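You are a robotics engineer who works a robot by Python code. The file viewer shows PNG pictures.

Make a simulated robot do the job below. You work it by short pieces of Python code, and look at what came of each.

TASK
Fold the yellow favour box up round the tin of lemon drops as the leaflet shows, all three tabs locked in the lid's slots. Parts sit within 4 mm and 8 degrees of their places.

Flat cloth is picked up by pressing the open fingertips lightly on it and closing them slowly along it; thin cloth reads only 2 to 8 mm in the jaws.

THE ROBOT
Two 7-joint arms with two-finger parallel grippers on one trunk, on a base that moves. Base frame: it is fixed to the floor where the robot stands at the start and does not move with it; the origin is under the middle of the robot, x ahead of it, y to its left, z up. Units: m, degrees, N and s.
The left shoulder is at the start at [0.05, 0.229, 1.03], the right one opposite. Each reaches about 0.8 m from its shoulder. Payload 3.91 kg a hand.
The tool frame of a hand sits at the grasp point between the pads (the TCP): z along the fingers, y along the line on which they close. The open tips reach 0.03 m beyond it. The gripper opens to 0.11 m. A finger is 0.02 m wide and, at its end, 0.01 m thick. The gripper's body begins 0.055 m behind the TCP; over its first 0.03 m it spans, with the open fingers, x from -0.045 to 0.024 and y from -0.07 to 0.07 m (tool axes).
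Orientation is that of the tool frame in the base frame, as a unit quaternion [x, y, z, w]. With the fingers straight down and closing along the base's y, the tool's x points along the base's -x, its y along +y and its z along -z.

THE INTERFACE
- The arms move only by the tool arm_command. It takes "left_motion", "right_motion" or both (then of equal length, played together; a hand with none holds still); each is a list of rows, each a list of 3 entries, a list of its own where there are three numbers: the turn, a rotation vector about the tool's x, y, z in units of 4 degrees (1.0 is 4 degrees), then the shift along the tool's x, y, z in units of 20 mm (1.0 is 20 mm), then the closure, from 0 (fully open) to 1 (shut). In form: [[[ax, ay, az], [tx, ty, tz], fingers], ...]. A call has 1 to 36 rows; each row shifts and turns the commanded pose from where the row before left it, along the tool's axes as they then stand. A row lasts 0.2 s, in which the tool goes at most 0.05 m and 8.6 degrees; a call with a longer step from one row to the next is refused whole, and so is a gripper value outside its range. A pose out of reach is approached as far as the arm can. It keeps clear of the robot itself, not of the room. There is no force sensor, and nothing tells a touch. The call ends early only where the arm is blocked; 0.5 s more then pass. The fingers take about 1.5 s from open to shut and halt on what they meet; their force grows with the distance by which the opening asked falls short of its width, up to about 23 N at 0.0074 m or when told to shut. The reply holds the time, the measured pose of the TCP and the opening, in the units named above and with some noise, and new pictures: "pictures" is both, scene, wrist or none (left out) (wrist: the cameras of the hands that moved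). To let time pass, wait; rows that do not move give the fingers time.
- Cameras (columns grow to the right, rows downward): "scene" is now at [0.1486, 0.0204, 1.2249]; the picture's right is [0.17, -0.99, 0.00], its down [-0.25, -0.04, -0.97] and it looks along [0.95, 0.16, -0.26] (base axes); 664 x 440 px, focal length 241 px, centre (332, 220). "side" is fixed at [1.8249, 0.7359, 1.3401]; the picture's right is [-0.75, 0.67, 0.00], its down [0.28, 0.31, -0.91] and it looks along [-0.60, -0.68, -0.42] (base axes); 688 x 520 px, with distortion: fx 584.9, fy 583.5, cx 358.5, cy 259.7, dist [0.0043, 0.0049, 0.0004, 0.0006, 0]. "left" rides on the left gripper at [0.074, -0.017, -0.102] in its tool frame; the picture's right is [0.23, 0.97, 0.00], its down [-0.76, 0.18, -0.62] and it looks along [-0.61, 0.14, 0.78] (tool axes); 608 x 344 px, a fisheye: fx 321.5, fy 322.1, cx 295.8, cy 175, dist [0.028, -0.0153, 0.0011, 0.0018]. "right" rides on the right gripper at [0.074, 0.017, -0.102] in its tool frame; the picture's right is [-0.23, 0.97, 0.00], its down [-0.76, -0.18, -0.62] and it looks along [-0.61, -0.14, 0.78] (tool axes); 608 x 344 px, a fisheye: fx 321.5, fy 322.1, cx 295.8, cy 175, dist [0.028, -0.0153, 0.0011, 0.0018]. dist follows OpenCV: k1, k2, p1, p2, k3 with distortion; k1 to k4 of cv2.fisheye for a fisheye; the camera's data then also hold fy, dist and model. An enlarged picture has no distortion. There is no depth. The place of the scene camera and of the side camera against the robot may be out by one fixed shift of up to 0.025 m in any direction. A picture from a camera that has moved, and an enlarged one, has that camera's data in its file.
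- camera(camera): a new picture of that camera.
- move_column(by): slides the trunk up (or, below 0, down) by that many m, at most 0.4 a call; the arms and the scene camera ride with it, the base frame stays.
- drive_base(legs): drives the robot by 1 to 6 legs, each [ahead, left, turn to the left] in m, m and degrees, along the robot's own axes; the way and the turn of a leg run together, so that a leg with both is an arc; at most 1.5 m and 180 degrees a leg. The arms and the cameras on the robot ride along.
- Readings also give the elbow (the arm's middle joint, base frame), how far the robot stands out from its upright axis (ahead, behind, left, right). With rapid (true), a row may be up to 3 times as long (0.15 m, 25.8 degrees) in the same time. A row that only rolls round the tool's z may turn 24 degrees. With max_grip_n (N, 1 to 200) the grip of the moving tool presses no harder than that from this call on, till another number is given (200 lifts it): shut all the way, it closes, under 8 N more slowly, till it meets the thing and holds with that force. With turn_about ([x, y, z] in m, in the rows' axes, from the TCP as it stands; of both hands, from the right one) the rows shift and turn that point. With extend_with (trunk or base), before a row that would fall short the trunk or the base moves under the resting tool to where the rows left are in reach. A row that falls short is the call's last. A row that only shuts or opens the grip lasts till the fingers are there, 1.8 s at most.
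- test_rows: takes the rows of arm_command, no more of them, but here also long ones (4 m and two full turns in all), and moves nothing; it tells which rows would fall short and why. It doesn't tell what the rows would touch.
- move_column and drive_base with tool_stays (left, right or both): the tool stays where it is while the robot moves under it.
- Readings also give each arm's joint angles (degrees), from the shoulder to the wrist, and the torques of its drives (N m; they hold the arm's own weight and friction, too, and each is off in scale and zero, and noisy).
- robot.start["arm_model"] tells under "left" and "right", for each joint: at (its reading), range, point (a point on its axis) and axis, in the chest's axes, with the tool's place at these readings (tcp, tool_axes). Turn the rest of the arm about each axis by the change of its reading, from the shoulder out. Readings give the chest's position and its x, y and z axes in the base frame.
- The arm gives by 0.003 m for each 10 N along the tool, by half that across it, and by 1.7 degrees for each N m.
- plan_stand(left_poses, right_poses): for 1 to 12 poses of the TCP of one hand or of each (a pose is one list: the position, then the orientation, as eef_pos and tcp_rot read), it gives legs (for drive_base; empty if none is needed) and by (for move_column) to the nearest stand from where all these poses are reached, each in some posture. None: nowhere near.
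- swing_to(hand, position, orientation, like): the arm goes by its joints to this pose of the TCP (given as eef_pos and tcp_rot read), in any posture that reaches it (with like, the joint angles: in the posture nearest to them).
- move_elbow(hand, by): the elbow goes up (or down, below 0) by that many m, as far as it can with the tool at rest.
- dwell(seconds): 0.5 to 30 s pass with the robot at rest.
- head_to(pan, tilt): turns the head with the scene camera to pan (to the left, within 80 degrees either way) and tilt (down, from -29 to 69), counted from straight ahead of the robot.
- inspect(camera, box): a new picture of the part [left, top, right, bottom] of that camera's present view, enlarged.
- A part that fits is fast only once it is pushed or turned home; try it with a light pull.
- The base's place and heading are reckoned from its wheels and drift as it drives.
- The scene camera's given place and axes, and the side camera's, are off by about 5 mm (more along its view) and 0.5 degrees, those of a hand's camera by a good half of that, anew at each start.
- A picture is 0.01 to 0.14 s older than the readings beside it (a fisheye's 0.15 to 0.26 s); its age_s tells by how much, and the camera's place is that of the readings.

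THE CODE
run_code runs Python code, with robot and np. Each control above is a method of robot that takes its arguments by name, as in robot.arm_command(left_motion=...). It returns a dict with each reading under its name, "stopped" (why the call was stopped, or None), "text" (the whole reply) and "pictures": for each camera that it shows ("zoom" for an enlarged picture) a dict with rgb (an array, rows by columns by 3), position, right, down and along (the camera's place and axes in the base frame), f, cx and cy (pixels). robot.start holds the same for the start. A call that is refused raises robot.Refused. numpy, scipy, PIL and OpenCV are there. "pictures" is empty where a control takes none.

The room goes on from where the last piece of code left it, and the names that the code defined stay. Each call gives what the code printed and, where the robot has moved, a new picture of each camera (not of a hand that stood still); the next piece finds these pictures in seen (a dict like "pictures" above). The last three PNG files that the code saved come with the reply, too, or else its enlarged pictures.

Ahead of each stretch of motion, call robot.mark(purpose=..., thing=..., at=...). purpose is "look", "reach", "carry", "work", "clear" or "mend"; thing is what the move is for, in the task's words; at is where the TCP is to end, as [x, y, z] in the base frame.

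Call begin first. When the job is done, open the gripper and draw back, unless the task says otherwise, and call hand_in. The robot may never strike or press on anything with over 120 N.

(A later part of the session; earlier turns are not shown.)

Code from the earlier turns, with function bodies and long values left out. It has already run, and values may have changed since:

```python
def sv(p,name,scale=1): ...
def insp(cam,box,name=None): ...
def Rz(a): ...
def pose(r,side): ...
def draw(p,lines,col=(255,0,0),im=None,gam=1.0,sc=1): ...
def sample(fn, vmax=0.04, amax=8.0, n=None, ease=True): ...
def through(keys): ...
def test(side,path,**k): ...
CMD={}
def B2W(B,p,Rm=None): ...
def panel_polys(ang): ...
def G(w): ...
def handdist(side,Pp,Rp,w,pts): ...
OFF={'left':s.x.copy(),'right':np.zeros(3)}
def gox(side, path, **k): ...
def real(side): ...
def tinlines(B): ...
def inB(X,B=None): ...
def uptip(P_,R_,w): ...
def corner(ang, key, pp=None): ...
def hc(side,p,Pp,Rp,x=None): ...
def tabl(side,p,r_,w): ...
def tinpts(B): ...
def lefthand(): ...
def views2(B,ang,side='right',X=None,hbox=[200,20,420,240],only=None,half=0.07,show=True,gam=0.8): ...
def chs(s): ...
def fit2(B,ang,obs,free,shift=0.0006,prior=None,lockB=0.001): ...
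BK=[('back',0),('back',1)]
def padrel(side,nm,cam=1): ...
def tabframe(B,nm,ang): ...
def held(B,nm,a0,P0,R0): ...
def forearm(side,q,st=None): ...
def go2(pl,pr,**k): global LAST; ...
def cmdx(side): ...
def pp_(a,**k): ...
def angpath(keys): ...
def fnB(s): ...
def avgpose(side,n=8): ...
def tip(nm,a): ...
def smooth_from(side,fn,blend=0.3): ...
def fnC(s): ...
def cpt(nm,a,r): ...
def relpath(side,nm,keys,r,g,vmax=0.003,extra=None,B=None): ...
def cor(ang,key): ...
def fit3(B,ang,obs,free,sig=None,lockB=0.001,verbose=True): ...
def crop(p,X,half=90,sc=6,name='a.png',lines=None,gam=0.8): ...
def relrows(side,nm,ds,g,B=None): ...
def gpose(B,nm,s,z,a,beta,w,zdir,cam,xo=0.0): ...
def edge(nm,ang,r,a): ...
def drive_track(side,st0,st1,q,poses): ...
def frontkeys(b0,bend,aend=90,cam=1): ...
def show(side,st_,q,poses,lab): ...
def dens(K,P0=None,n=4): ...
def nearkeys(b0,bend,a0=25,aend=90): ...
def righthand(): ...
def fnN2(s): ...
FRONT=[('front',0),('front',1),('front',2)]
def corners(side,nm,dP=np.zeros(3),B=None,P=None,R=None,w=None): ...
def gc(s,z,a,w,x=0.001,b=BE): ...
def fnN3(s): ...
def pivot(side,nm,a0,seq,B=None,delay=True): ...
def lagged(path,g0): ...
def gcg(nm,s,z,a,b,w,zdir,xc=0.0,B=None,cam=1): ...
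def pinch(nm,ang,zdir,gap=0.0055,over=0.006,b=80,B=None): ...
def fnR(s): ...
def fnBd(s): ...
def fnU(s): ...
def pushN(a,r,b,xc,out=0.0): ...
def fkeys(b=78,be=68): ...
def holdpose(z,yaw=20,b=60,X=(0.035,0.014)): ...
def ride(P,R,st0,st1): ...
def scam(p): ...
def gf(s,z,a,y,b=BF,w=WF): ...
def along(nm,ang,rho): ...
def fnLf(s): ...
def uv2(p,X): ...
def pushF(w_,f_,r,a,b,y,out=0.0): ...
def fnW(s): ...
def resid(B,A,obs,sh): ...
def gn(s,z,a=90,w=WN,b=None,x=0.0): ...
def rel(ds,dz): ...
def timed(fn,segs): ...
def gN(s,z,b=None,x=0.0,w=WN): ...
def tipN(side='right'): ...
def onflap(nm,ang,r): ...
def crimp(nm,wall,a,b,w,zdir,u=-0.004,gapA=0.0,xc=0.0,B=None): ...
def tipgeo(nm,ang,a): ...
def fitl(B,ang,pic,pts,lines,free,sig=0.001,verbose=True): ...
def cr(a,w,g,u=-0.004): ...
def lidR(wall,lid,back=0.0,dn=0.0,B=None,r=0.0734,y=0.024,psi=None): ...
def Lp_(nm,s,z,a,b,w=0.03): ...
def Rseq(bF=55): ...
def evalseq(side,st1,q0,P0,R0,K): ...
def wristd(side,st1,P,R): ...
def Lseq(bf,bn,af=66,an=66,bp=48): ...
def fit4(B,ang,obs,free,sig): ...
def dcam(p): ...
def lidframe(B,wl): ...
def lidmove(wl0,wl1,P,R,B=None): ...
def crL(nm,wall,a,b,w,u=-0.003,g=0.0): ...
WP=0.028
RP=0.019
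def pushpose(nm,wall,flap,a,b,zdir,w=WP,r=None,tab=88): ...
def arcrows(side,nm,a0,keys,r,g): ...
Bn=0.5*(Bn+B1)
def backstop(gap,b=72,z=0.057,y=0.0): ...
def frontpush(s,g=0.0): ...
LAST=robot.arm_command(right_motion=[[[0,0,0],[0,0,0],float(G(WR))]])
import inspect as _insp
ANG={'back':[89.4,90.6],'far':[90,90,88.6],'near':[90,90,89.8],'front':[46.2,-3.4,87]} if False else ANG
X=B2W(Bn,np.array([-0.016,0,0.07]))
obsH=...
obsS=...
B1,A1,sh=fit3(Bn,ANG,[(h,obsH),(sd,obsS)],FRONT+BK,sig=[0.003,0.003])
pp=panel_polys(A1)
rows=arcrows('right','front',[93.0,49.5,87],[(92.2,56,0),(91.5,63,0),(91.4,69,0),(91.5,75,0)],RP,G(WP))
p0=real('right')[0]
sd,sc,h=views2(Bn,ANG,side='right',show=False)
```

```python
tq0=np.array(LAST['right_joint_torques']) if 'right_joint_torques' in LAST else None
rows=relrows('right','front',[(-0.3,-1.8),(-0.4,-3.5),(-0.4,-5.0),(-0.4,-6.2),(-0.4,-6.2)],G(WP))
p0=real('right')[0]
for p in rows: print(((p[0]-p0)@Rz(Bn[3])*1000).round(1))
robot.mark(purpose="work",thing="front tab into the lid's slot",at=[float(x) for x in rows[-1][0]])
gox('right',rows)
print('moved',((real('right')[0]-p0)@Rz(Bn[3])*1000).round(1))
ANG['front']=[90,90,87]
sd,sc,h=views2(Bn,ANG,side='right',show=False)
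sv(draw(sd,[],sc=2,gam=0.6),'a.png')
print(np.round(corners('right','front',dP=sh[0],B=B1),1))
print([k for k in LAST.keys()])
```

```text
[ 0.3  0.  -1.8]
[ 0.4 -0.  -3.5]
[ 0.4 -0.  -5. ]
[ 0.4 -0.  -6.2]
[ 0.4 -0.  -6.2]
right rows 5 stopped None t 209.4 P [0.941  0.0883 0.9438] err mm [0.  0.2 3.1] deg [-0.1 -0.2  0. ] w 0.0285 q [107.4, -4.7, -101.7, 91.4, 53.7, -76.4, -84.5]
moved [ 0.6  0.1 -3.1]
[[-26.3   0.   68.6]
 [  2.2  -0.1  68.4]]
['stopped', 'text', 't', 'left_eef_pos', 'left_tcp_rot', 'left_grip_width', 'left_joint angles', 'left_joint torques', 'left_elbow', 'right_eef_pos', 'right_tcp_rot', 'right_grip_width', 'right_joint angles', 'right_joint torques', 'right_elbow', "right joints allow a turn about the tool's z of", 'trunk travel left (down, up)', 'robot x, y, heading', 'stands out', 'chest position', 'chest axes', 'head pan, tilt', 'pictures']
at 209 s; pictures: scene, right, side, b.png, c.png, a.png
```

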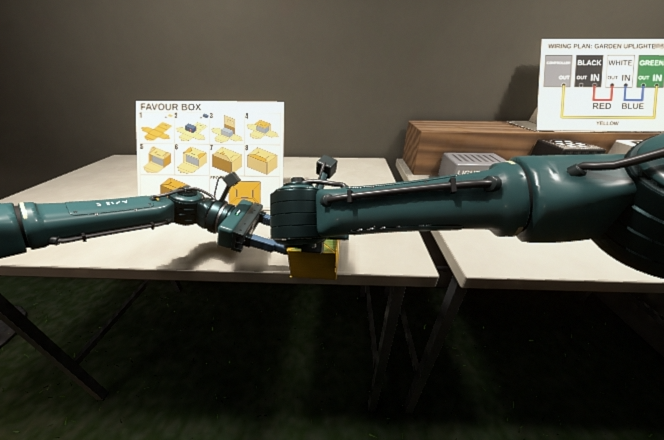

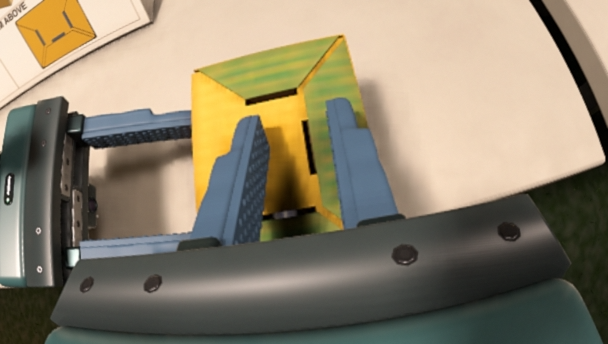

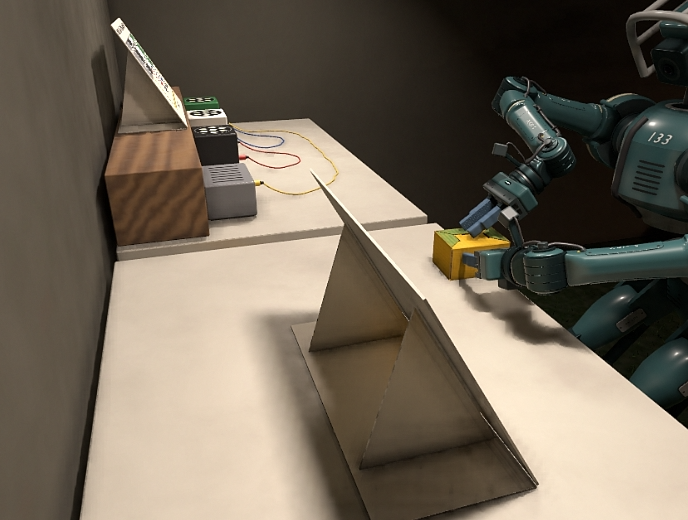

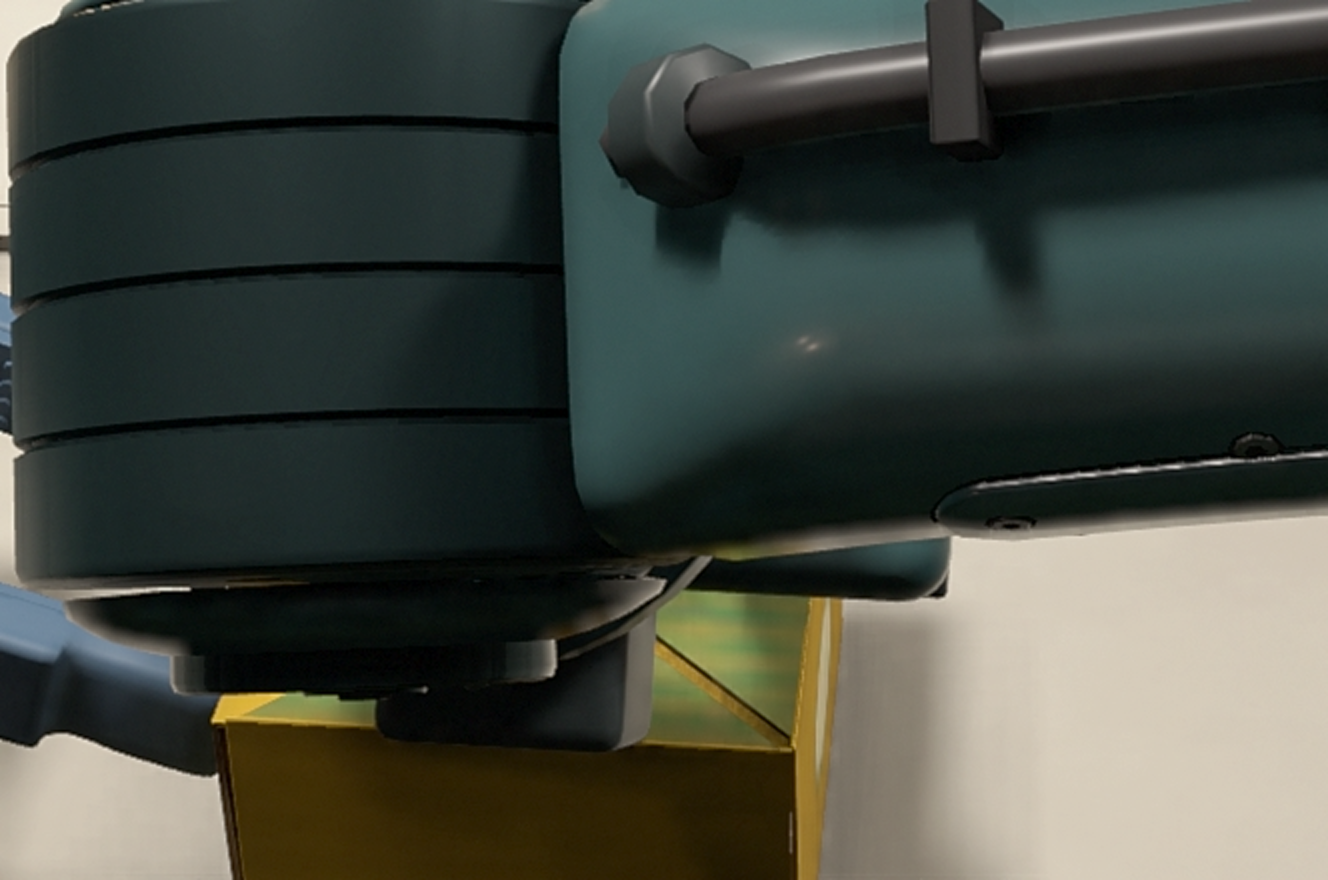

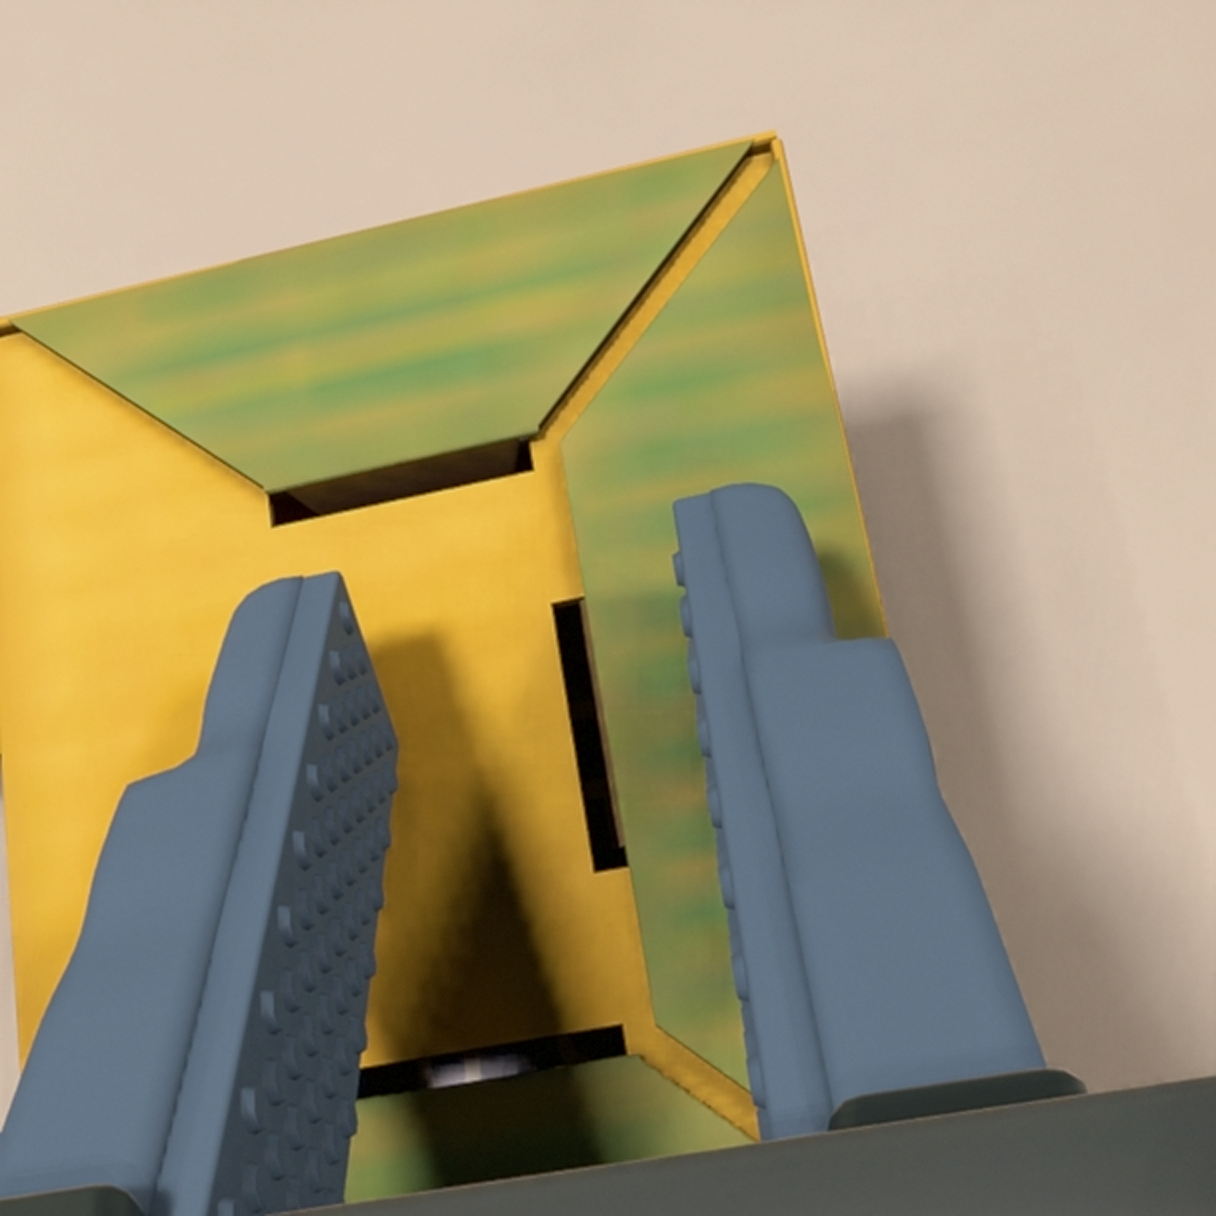

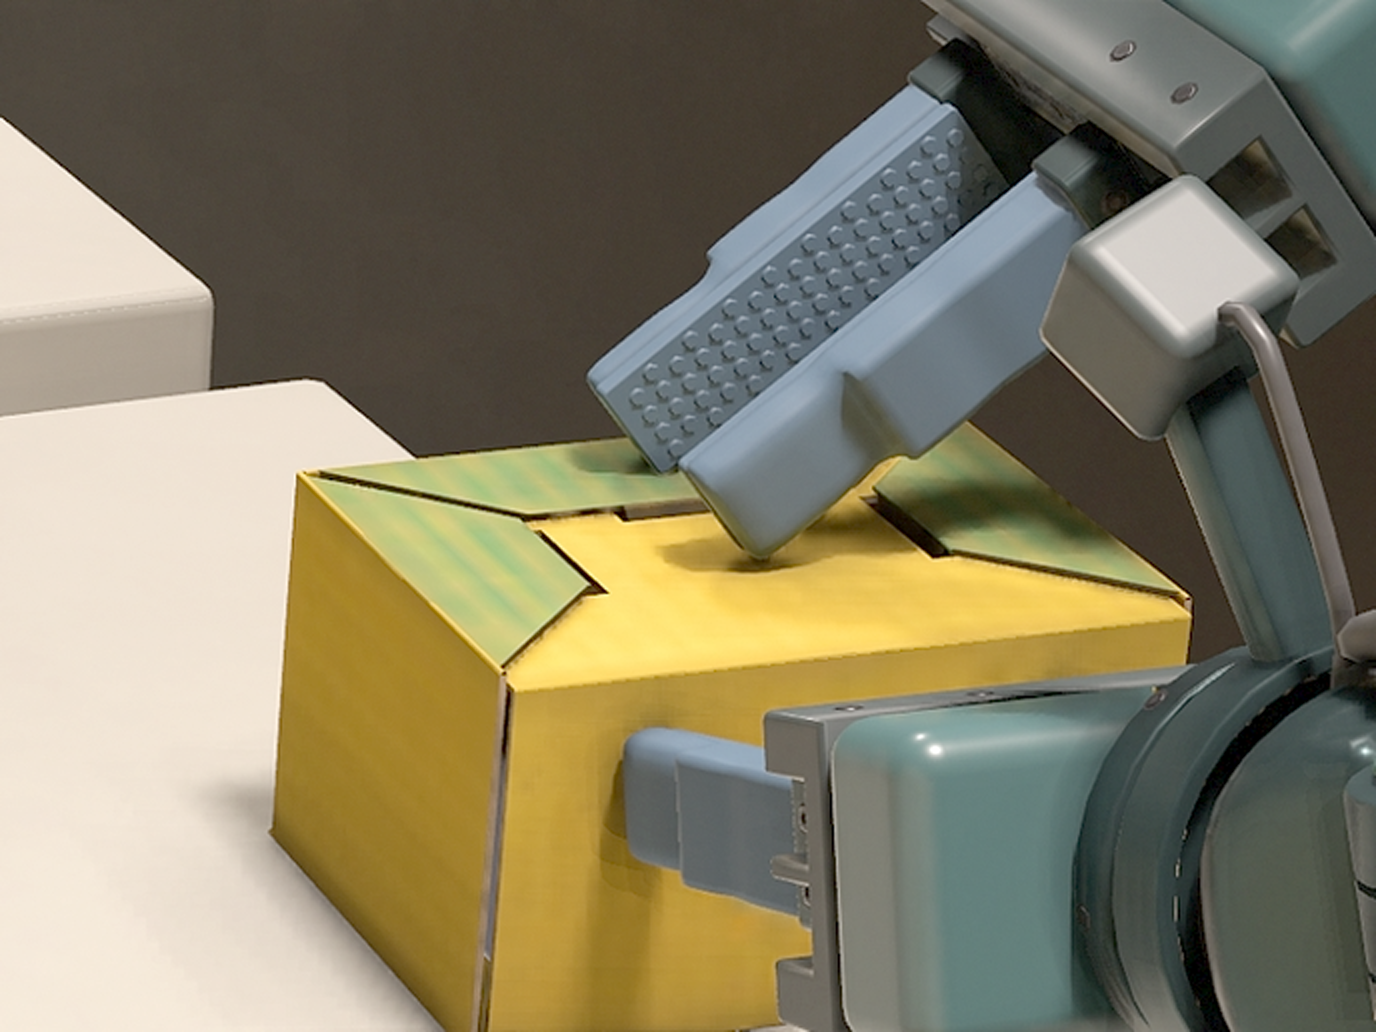

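```python
rows=relrows('right','front',[(0,2.5),(0,6),(0,11),(0,17)],G(WP))
p0=real('right')[0]
robot.mark(purpose="clear",thing="front flap of the favour box",at=[float(x) for x in rows[-1][0]])
gox('right',rows)
print('moved',((real('right')[0]-p0)@Rz(Bn[3])*1000).round(1))
sd,sc,h=views2(Bn,ANG,side='right',show=False,X=B2W(Bn,np.array([0,0,0.06])),hbox=[180,20,400,240])
sv(draw(sd,[],sc=2,gam=0.6),'a.png')
```

```text
right rows 4 stopped None t 210.5 P [0.9407 0.0868 0.9596] err mm [-0.3 -1.5 -1.2] deg [ 0.1  0.3 -0.1] w 0.0285 q [108.6, -4.2, -100.1, 91.0, 55.6, -76.9, -86.2]
moved [-1.5 -0.4 15.8]
at 211 s; pictures: scene, right, side, b.png, c.png, a.png
```

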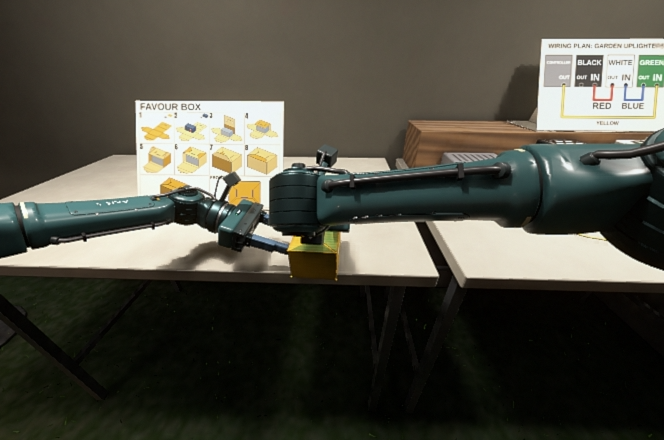

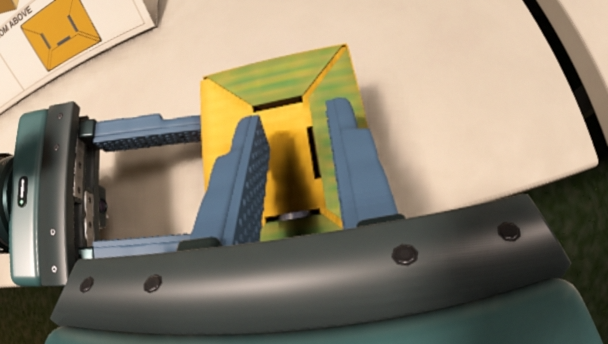

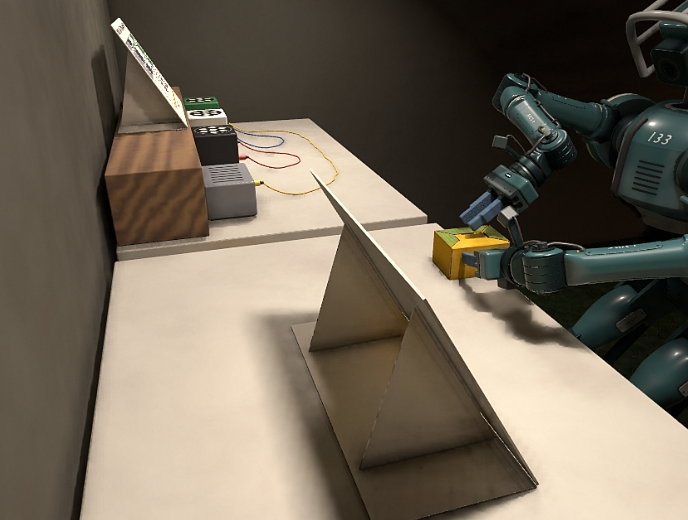

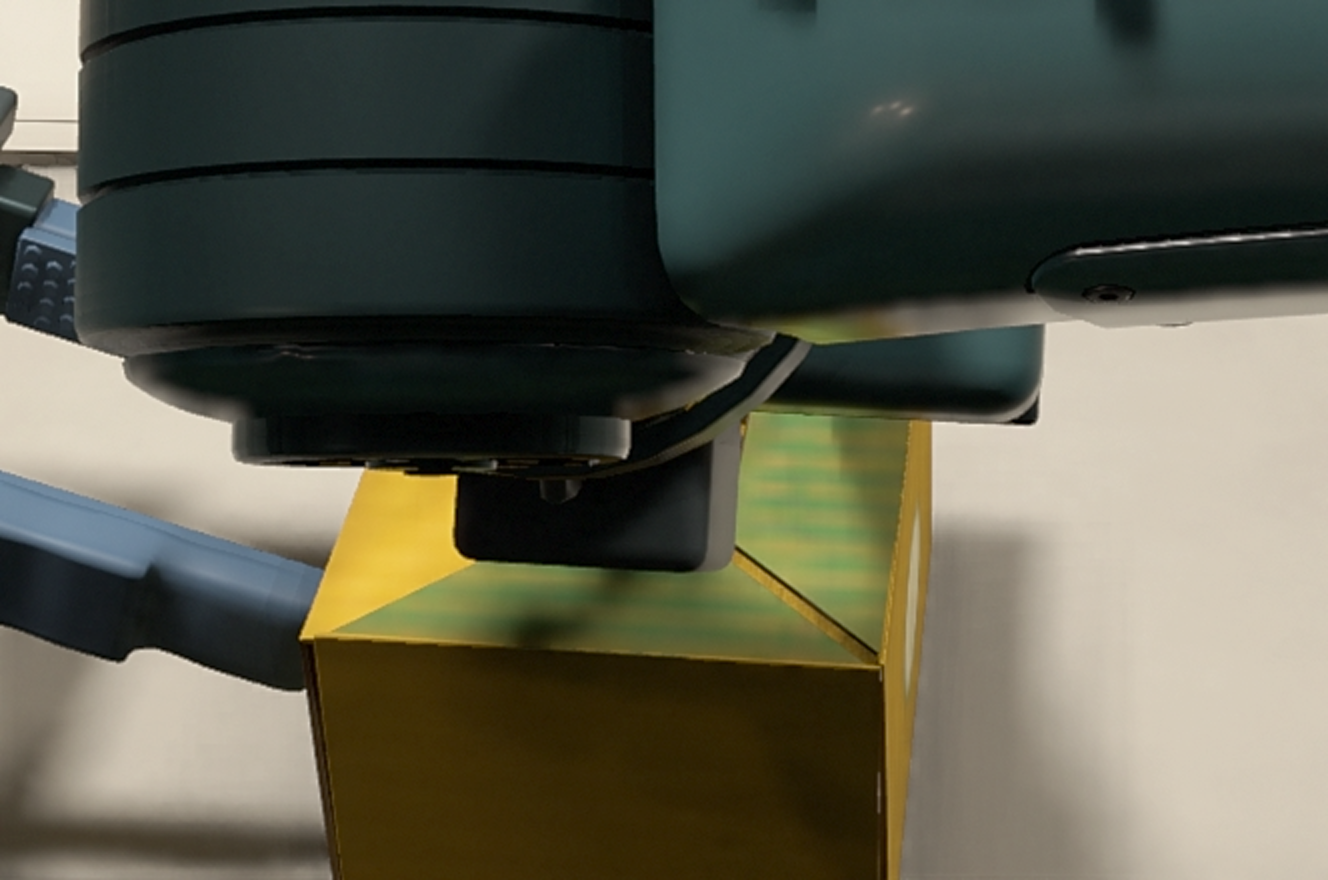

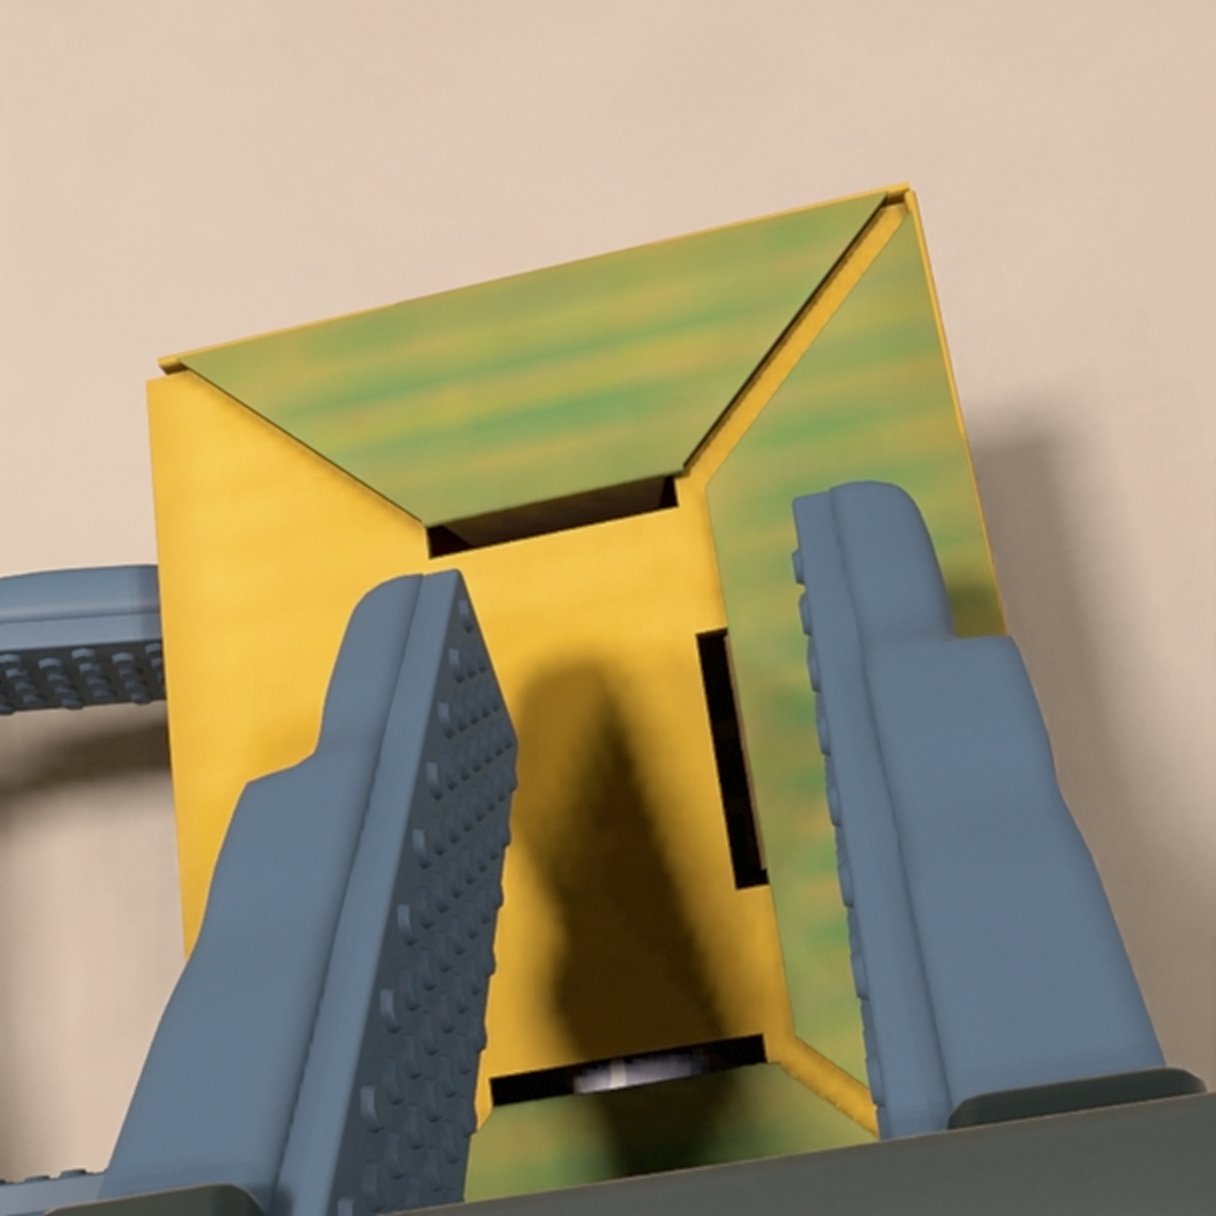

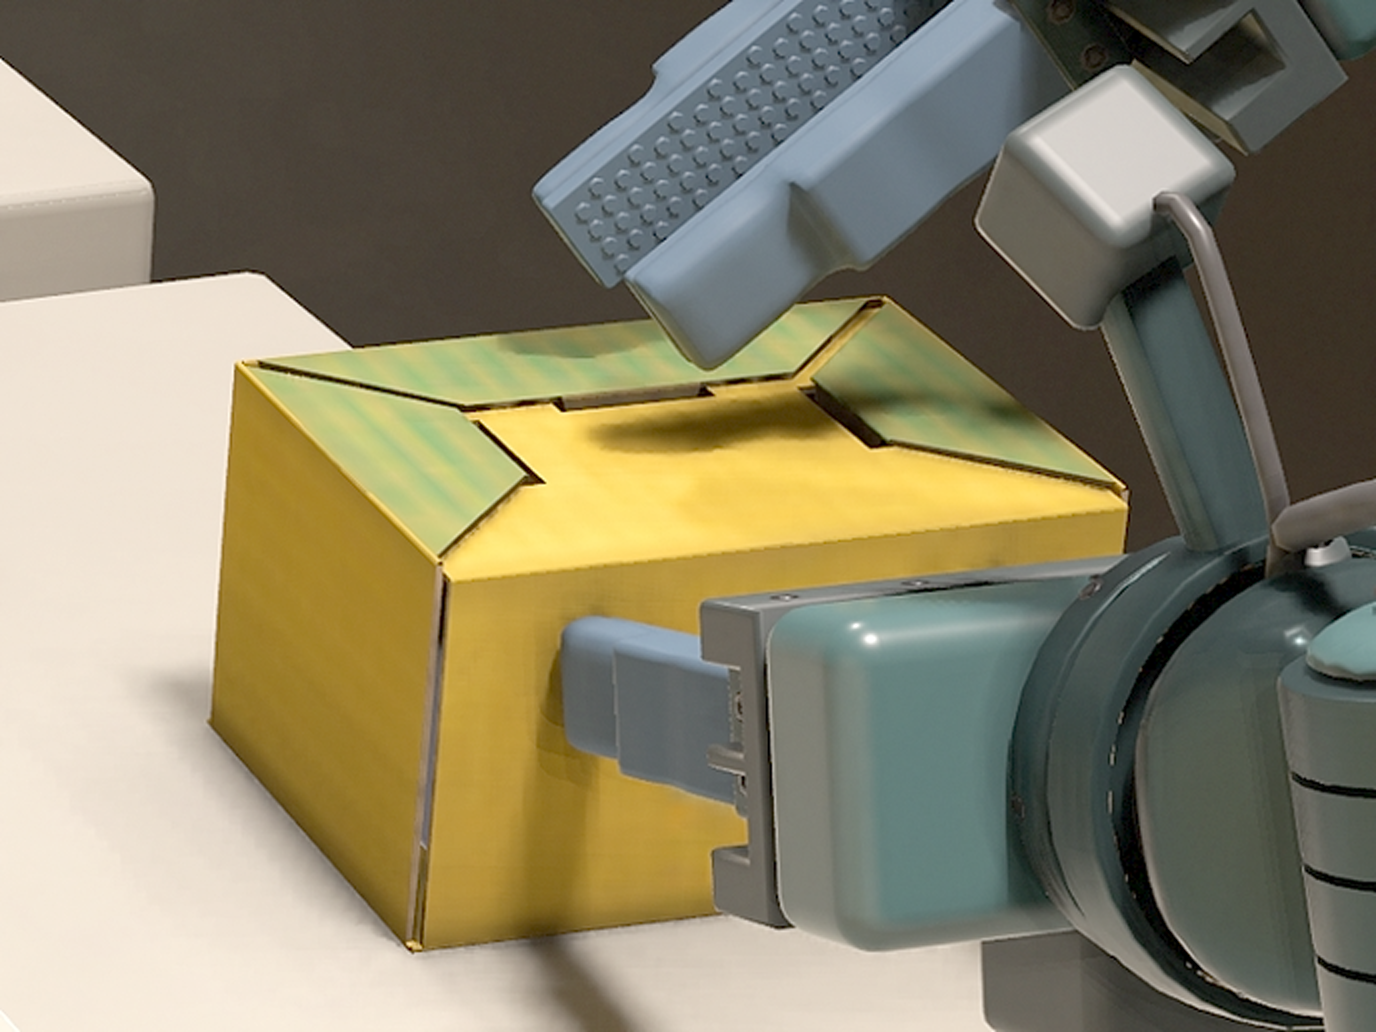

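```python
for k,v in list(globals().items()):
    try:
        a=np.array(v,float)
        if a.shape==(4,) and k[0] in 'Bb': print(k,a.round(4))
    except Exception: pass
print(LAST['robot x, y, heading'],LAST['left_elbow'],LAST['right_elbow'],LAST['left_joint angles'],LAST['right_joint angles'])
s0=robot.start['pictures']
from PIL import Image
Image.fromarray(np.array(s0['side']['rgb'],np.uint8)).resize((1376,1040)).save('a.png')
```

```text
bfit [  1.2809  -0.2279   0.8499 -19.5744]
B0 [ 0.9717  0.1379  0.8465 65.5371]
Bc [  1.2809  -0.2279   0.849  -19.5744]
BA [ 1.0561 -0.1015  0.849  63.5371]
B1 [ 0.9576  0.0877  0.8492 63.3685]
Bh [ 1.0643 -0.0947  0.8489 63.8718]
Bn [ 0.9586  0.0889  0.8492 63.2464]
B2 [ 0.9591  0.0959  0.8492 64.3137]
[0.4623, 0.2801, -36.6] [0.9165, 0.5664, 1.0418] [0.6217, -0.0762, 1.1292] [96.9, 65.4, -111.7, 90.7, -8.4, 52.9, -96.2] [108.6, -4.2, -100.1, 91.0, 55.6, -76.9, -86.2]
at 211 s; pictures: a.png
```

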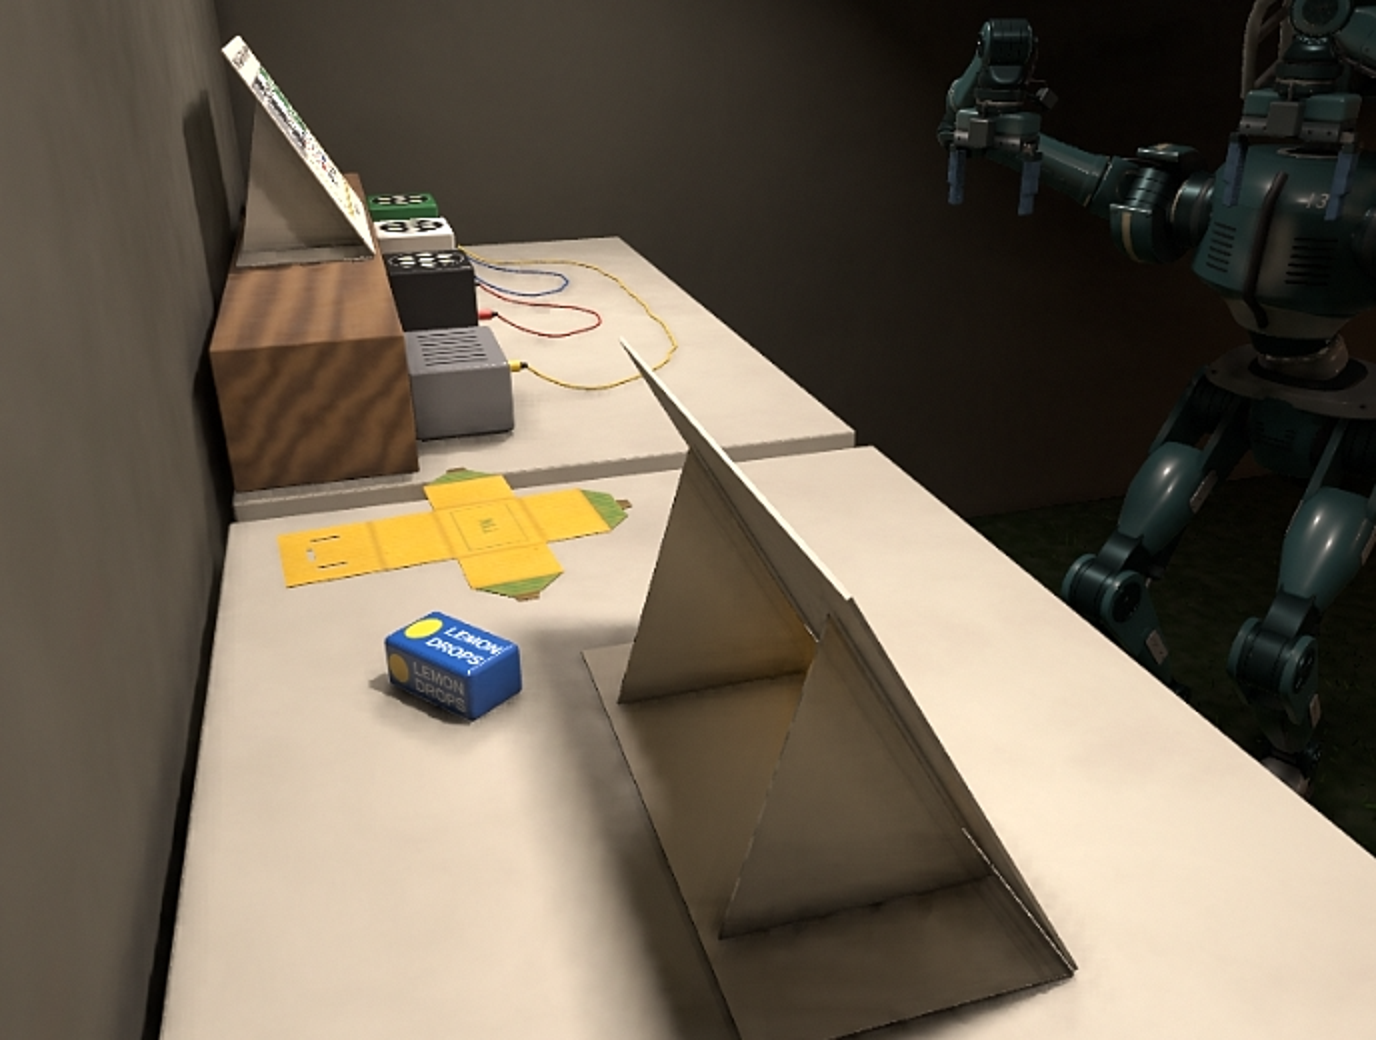

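```python
RB=Rz(Bn[3])
pr0,Rr0=real('right'); pl0,Rl0=real('left')
c0=np.mean(corners('right','front'),0)/1000; print(c0)
def rp(x,y,z): return pr0+RB@(np.array([x,y,z])/1000-c0)
fr=through([(0,pr0,Rr0,G(WP)),(0.35,rp(-7,58,88),Rr0,G(WP)),(0.58,rp(-2,87,68),Rr0,G(WP)),(0.85,rp(0,88,28),Rr0,G(WP)),(1,rp(0,81,17),Rr0,G(WP))])
pRa=sample(fr,vmax=0.022)
gl=G(0.06)
fl=through([(0,pl0,Rl0,gl),(0.25,pl0+RB@np.array([0.025,0.003,0.012]),Rl0,gl*0.75),(1,pl0+RB@np.array([0.11,0.05,0.09]),Rl0,0)])
pLa=sample(fl,n=len(pRa))
pRb=sample(through([(0,rp(0,81,17),Rr0,G(WP)),(1,rp(0,33,17),Rr0,G(WP))]),vmax=0.007)
pRc=sample(through([(0,rp(0,33,17),Rr0,G(WP)),(0.2,rp(0,55,27),Rr0,G(WP)*0.85),(1,rp(-70,120,110),Rr0,0)]),vmax=0.03)
print(len(pRa),len(pRb),len(pRc))
g=np.array([[x,y,z] for x in np.linspace(-.047,.047,20) for y in np.linspace(-.0615,.0615,26) for z in np.linspace(0,.068,15)])
pts=np.array([B2W(Bn,q) for q in g])
for p,r_,gg in pRa: print('R',min(handdist('right',p,r_,WP,pts).values()),tabl('right',p,r_,WP),end=' | ')
print()
for p,r_,gg in pLa: print('L',min(handdist('left',p,r_,0.11*(1-gg),pts).values()),tabl('left',p,r_,0.11*(1-gg)),end=' | ')
print()
print([tabl('right',p,r_,WP) for p,r_,gg in pRb])
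pts2=pts+RB@np.array([0,-0.04,0])
print([min(handdist('right',p,r_,0.11*(1-gg),pts2).values()) for p,r_,gg in pRc])
test('right',[(p-OFF['right'],r_,gg) for p,r_,gg in pRa+pRb+pRc])
test('left',[(p-OFF['left'],r_,gg) for p,r_,gg in pLa])
```

```text
[-0.0156  0.0003  0.0827]
8 8 7
R 16.8 86.0 | R 19.2 88.5 | R 19.9 104.9 | R 18.9 99 | R 19.8 99 | R 13.8 99 | R 13.7 99 | R 7.1 99 | 
L 9.7 35.8 | L 27.9 46.2 | L 46.4 58.3 | L 65.4 71.4 | L 84.2 85.3 | L 102.5 99.8 | L 121.1 114.5 | L 130.5 121.9 | 
[99, 99, 99, 33.9, 18.1, 18.1, 18.1, 18.1]
[11.0, 31.2, 48.1, 63.8, 80.0, 95.6, 103.2]
every row is in reach
every row is in reach
at 211 s; pictures: scene, side
```

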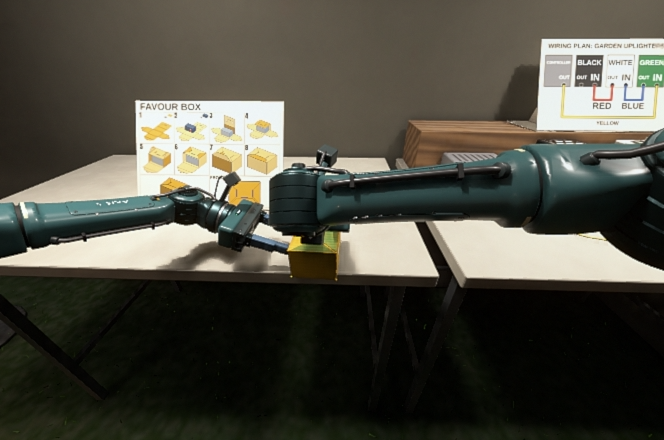

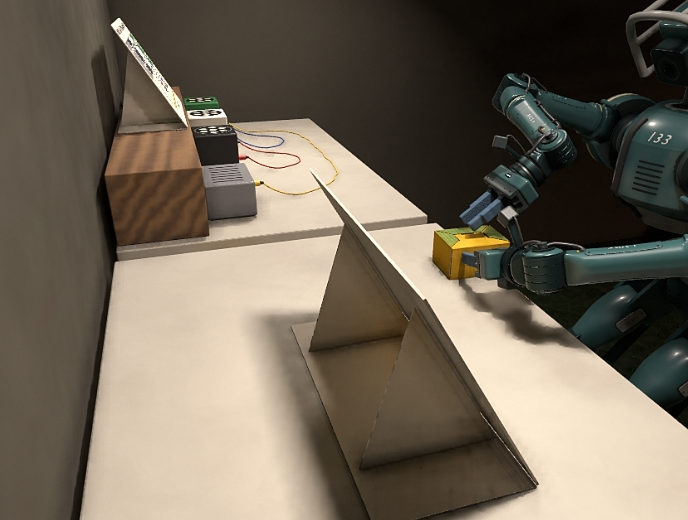

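```python
for s in ('left','right'): CMD[s]=pose(LAST,s)
robot.mark(purpose="reach",thing="near wall of the favour box",at=[float(x) for x in pRa[-1][0]])
go2(pLa,pRa)
print(np.round(corners('right','front'),1))
ANG['front']=[90.3,89.5,87]
sd,sc,h=views2(Bn,ANG,side='right',show=True,X=B2W(Bn,np.array([0,0.02,0.04])),half=0.09,hbox=[180,20,400,240])
```

```text
stopped None
left [1.0003 0.2806 0.9971] err mm [0.7 0.2 2. ] w 0.1074 [108.4, 83.8, -106.1, 94.1, -17.8, 71.4, -81.8]
right [0.8754 0.1378 0.8927] err mm [-0.3  0.8 -1.2] w 0.0285 [104.9, -8.5, -104.5, 104.5, 49.7, -85.2, -69.3]
[[-13.6  81.5  16. ]
 [ 14.9  81.4  15.8]]
at 213 s; pictures: scene, right, left, side, a.png, b.png, c.png
```

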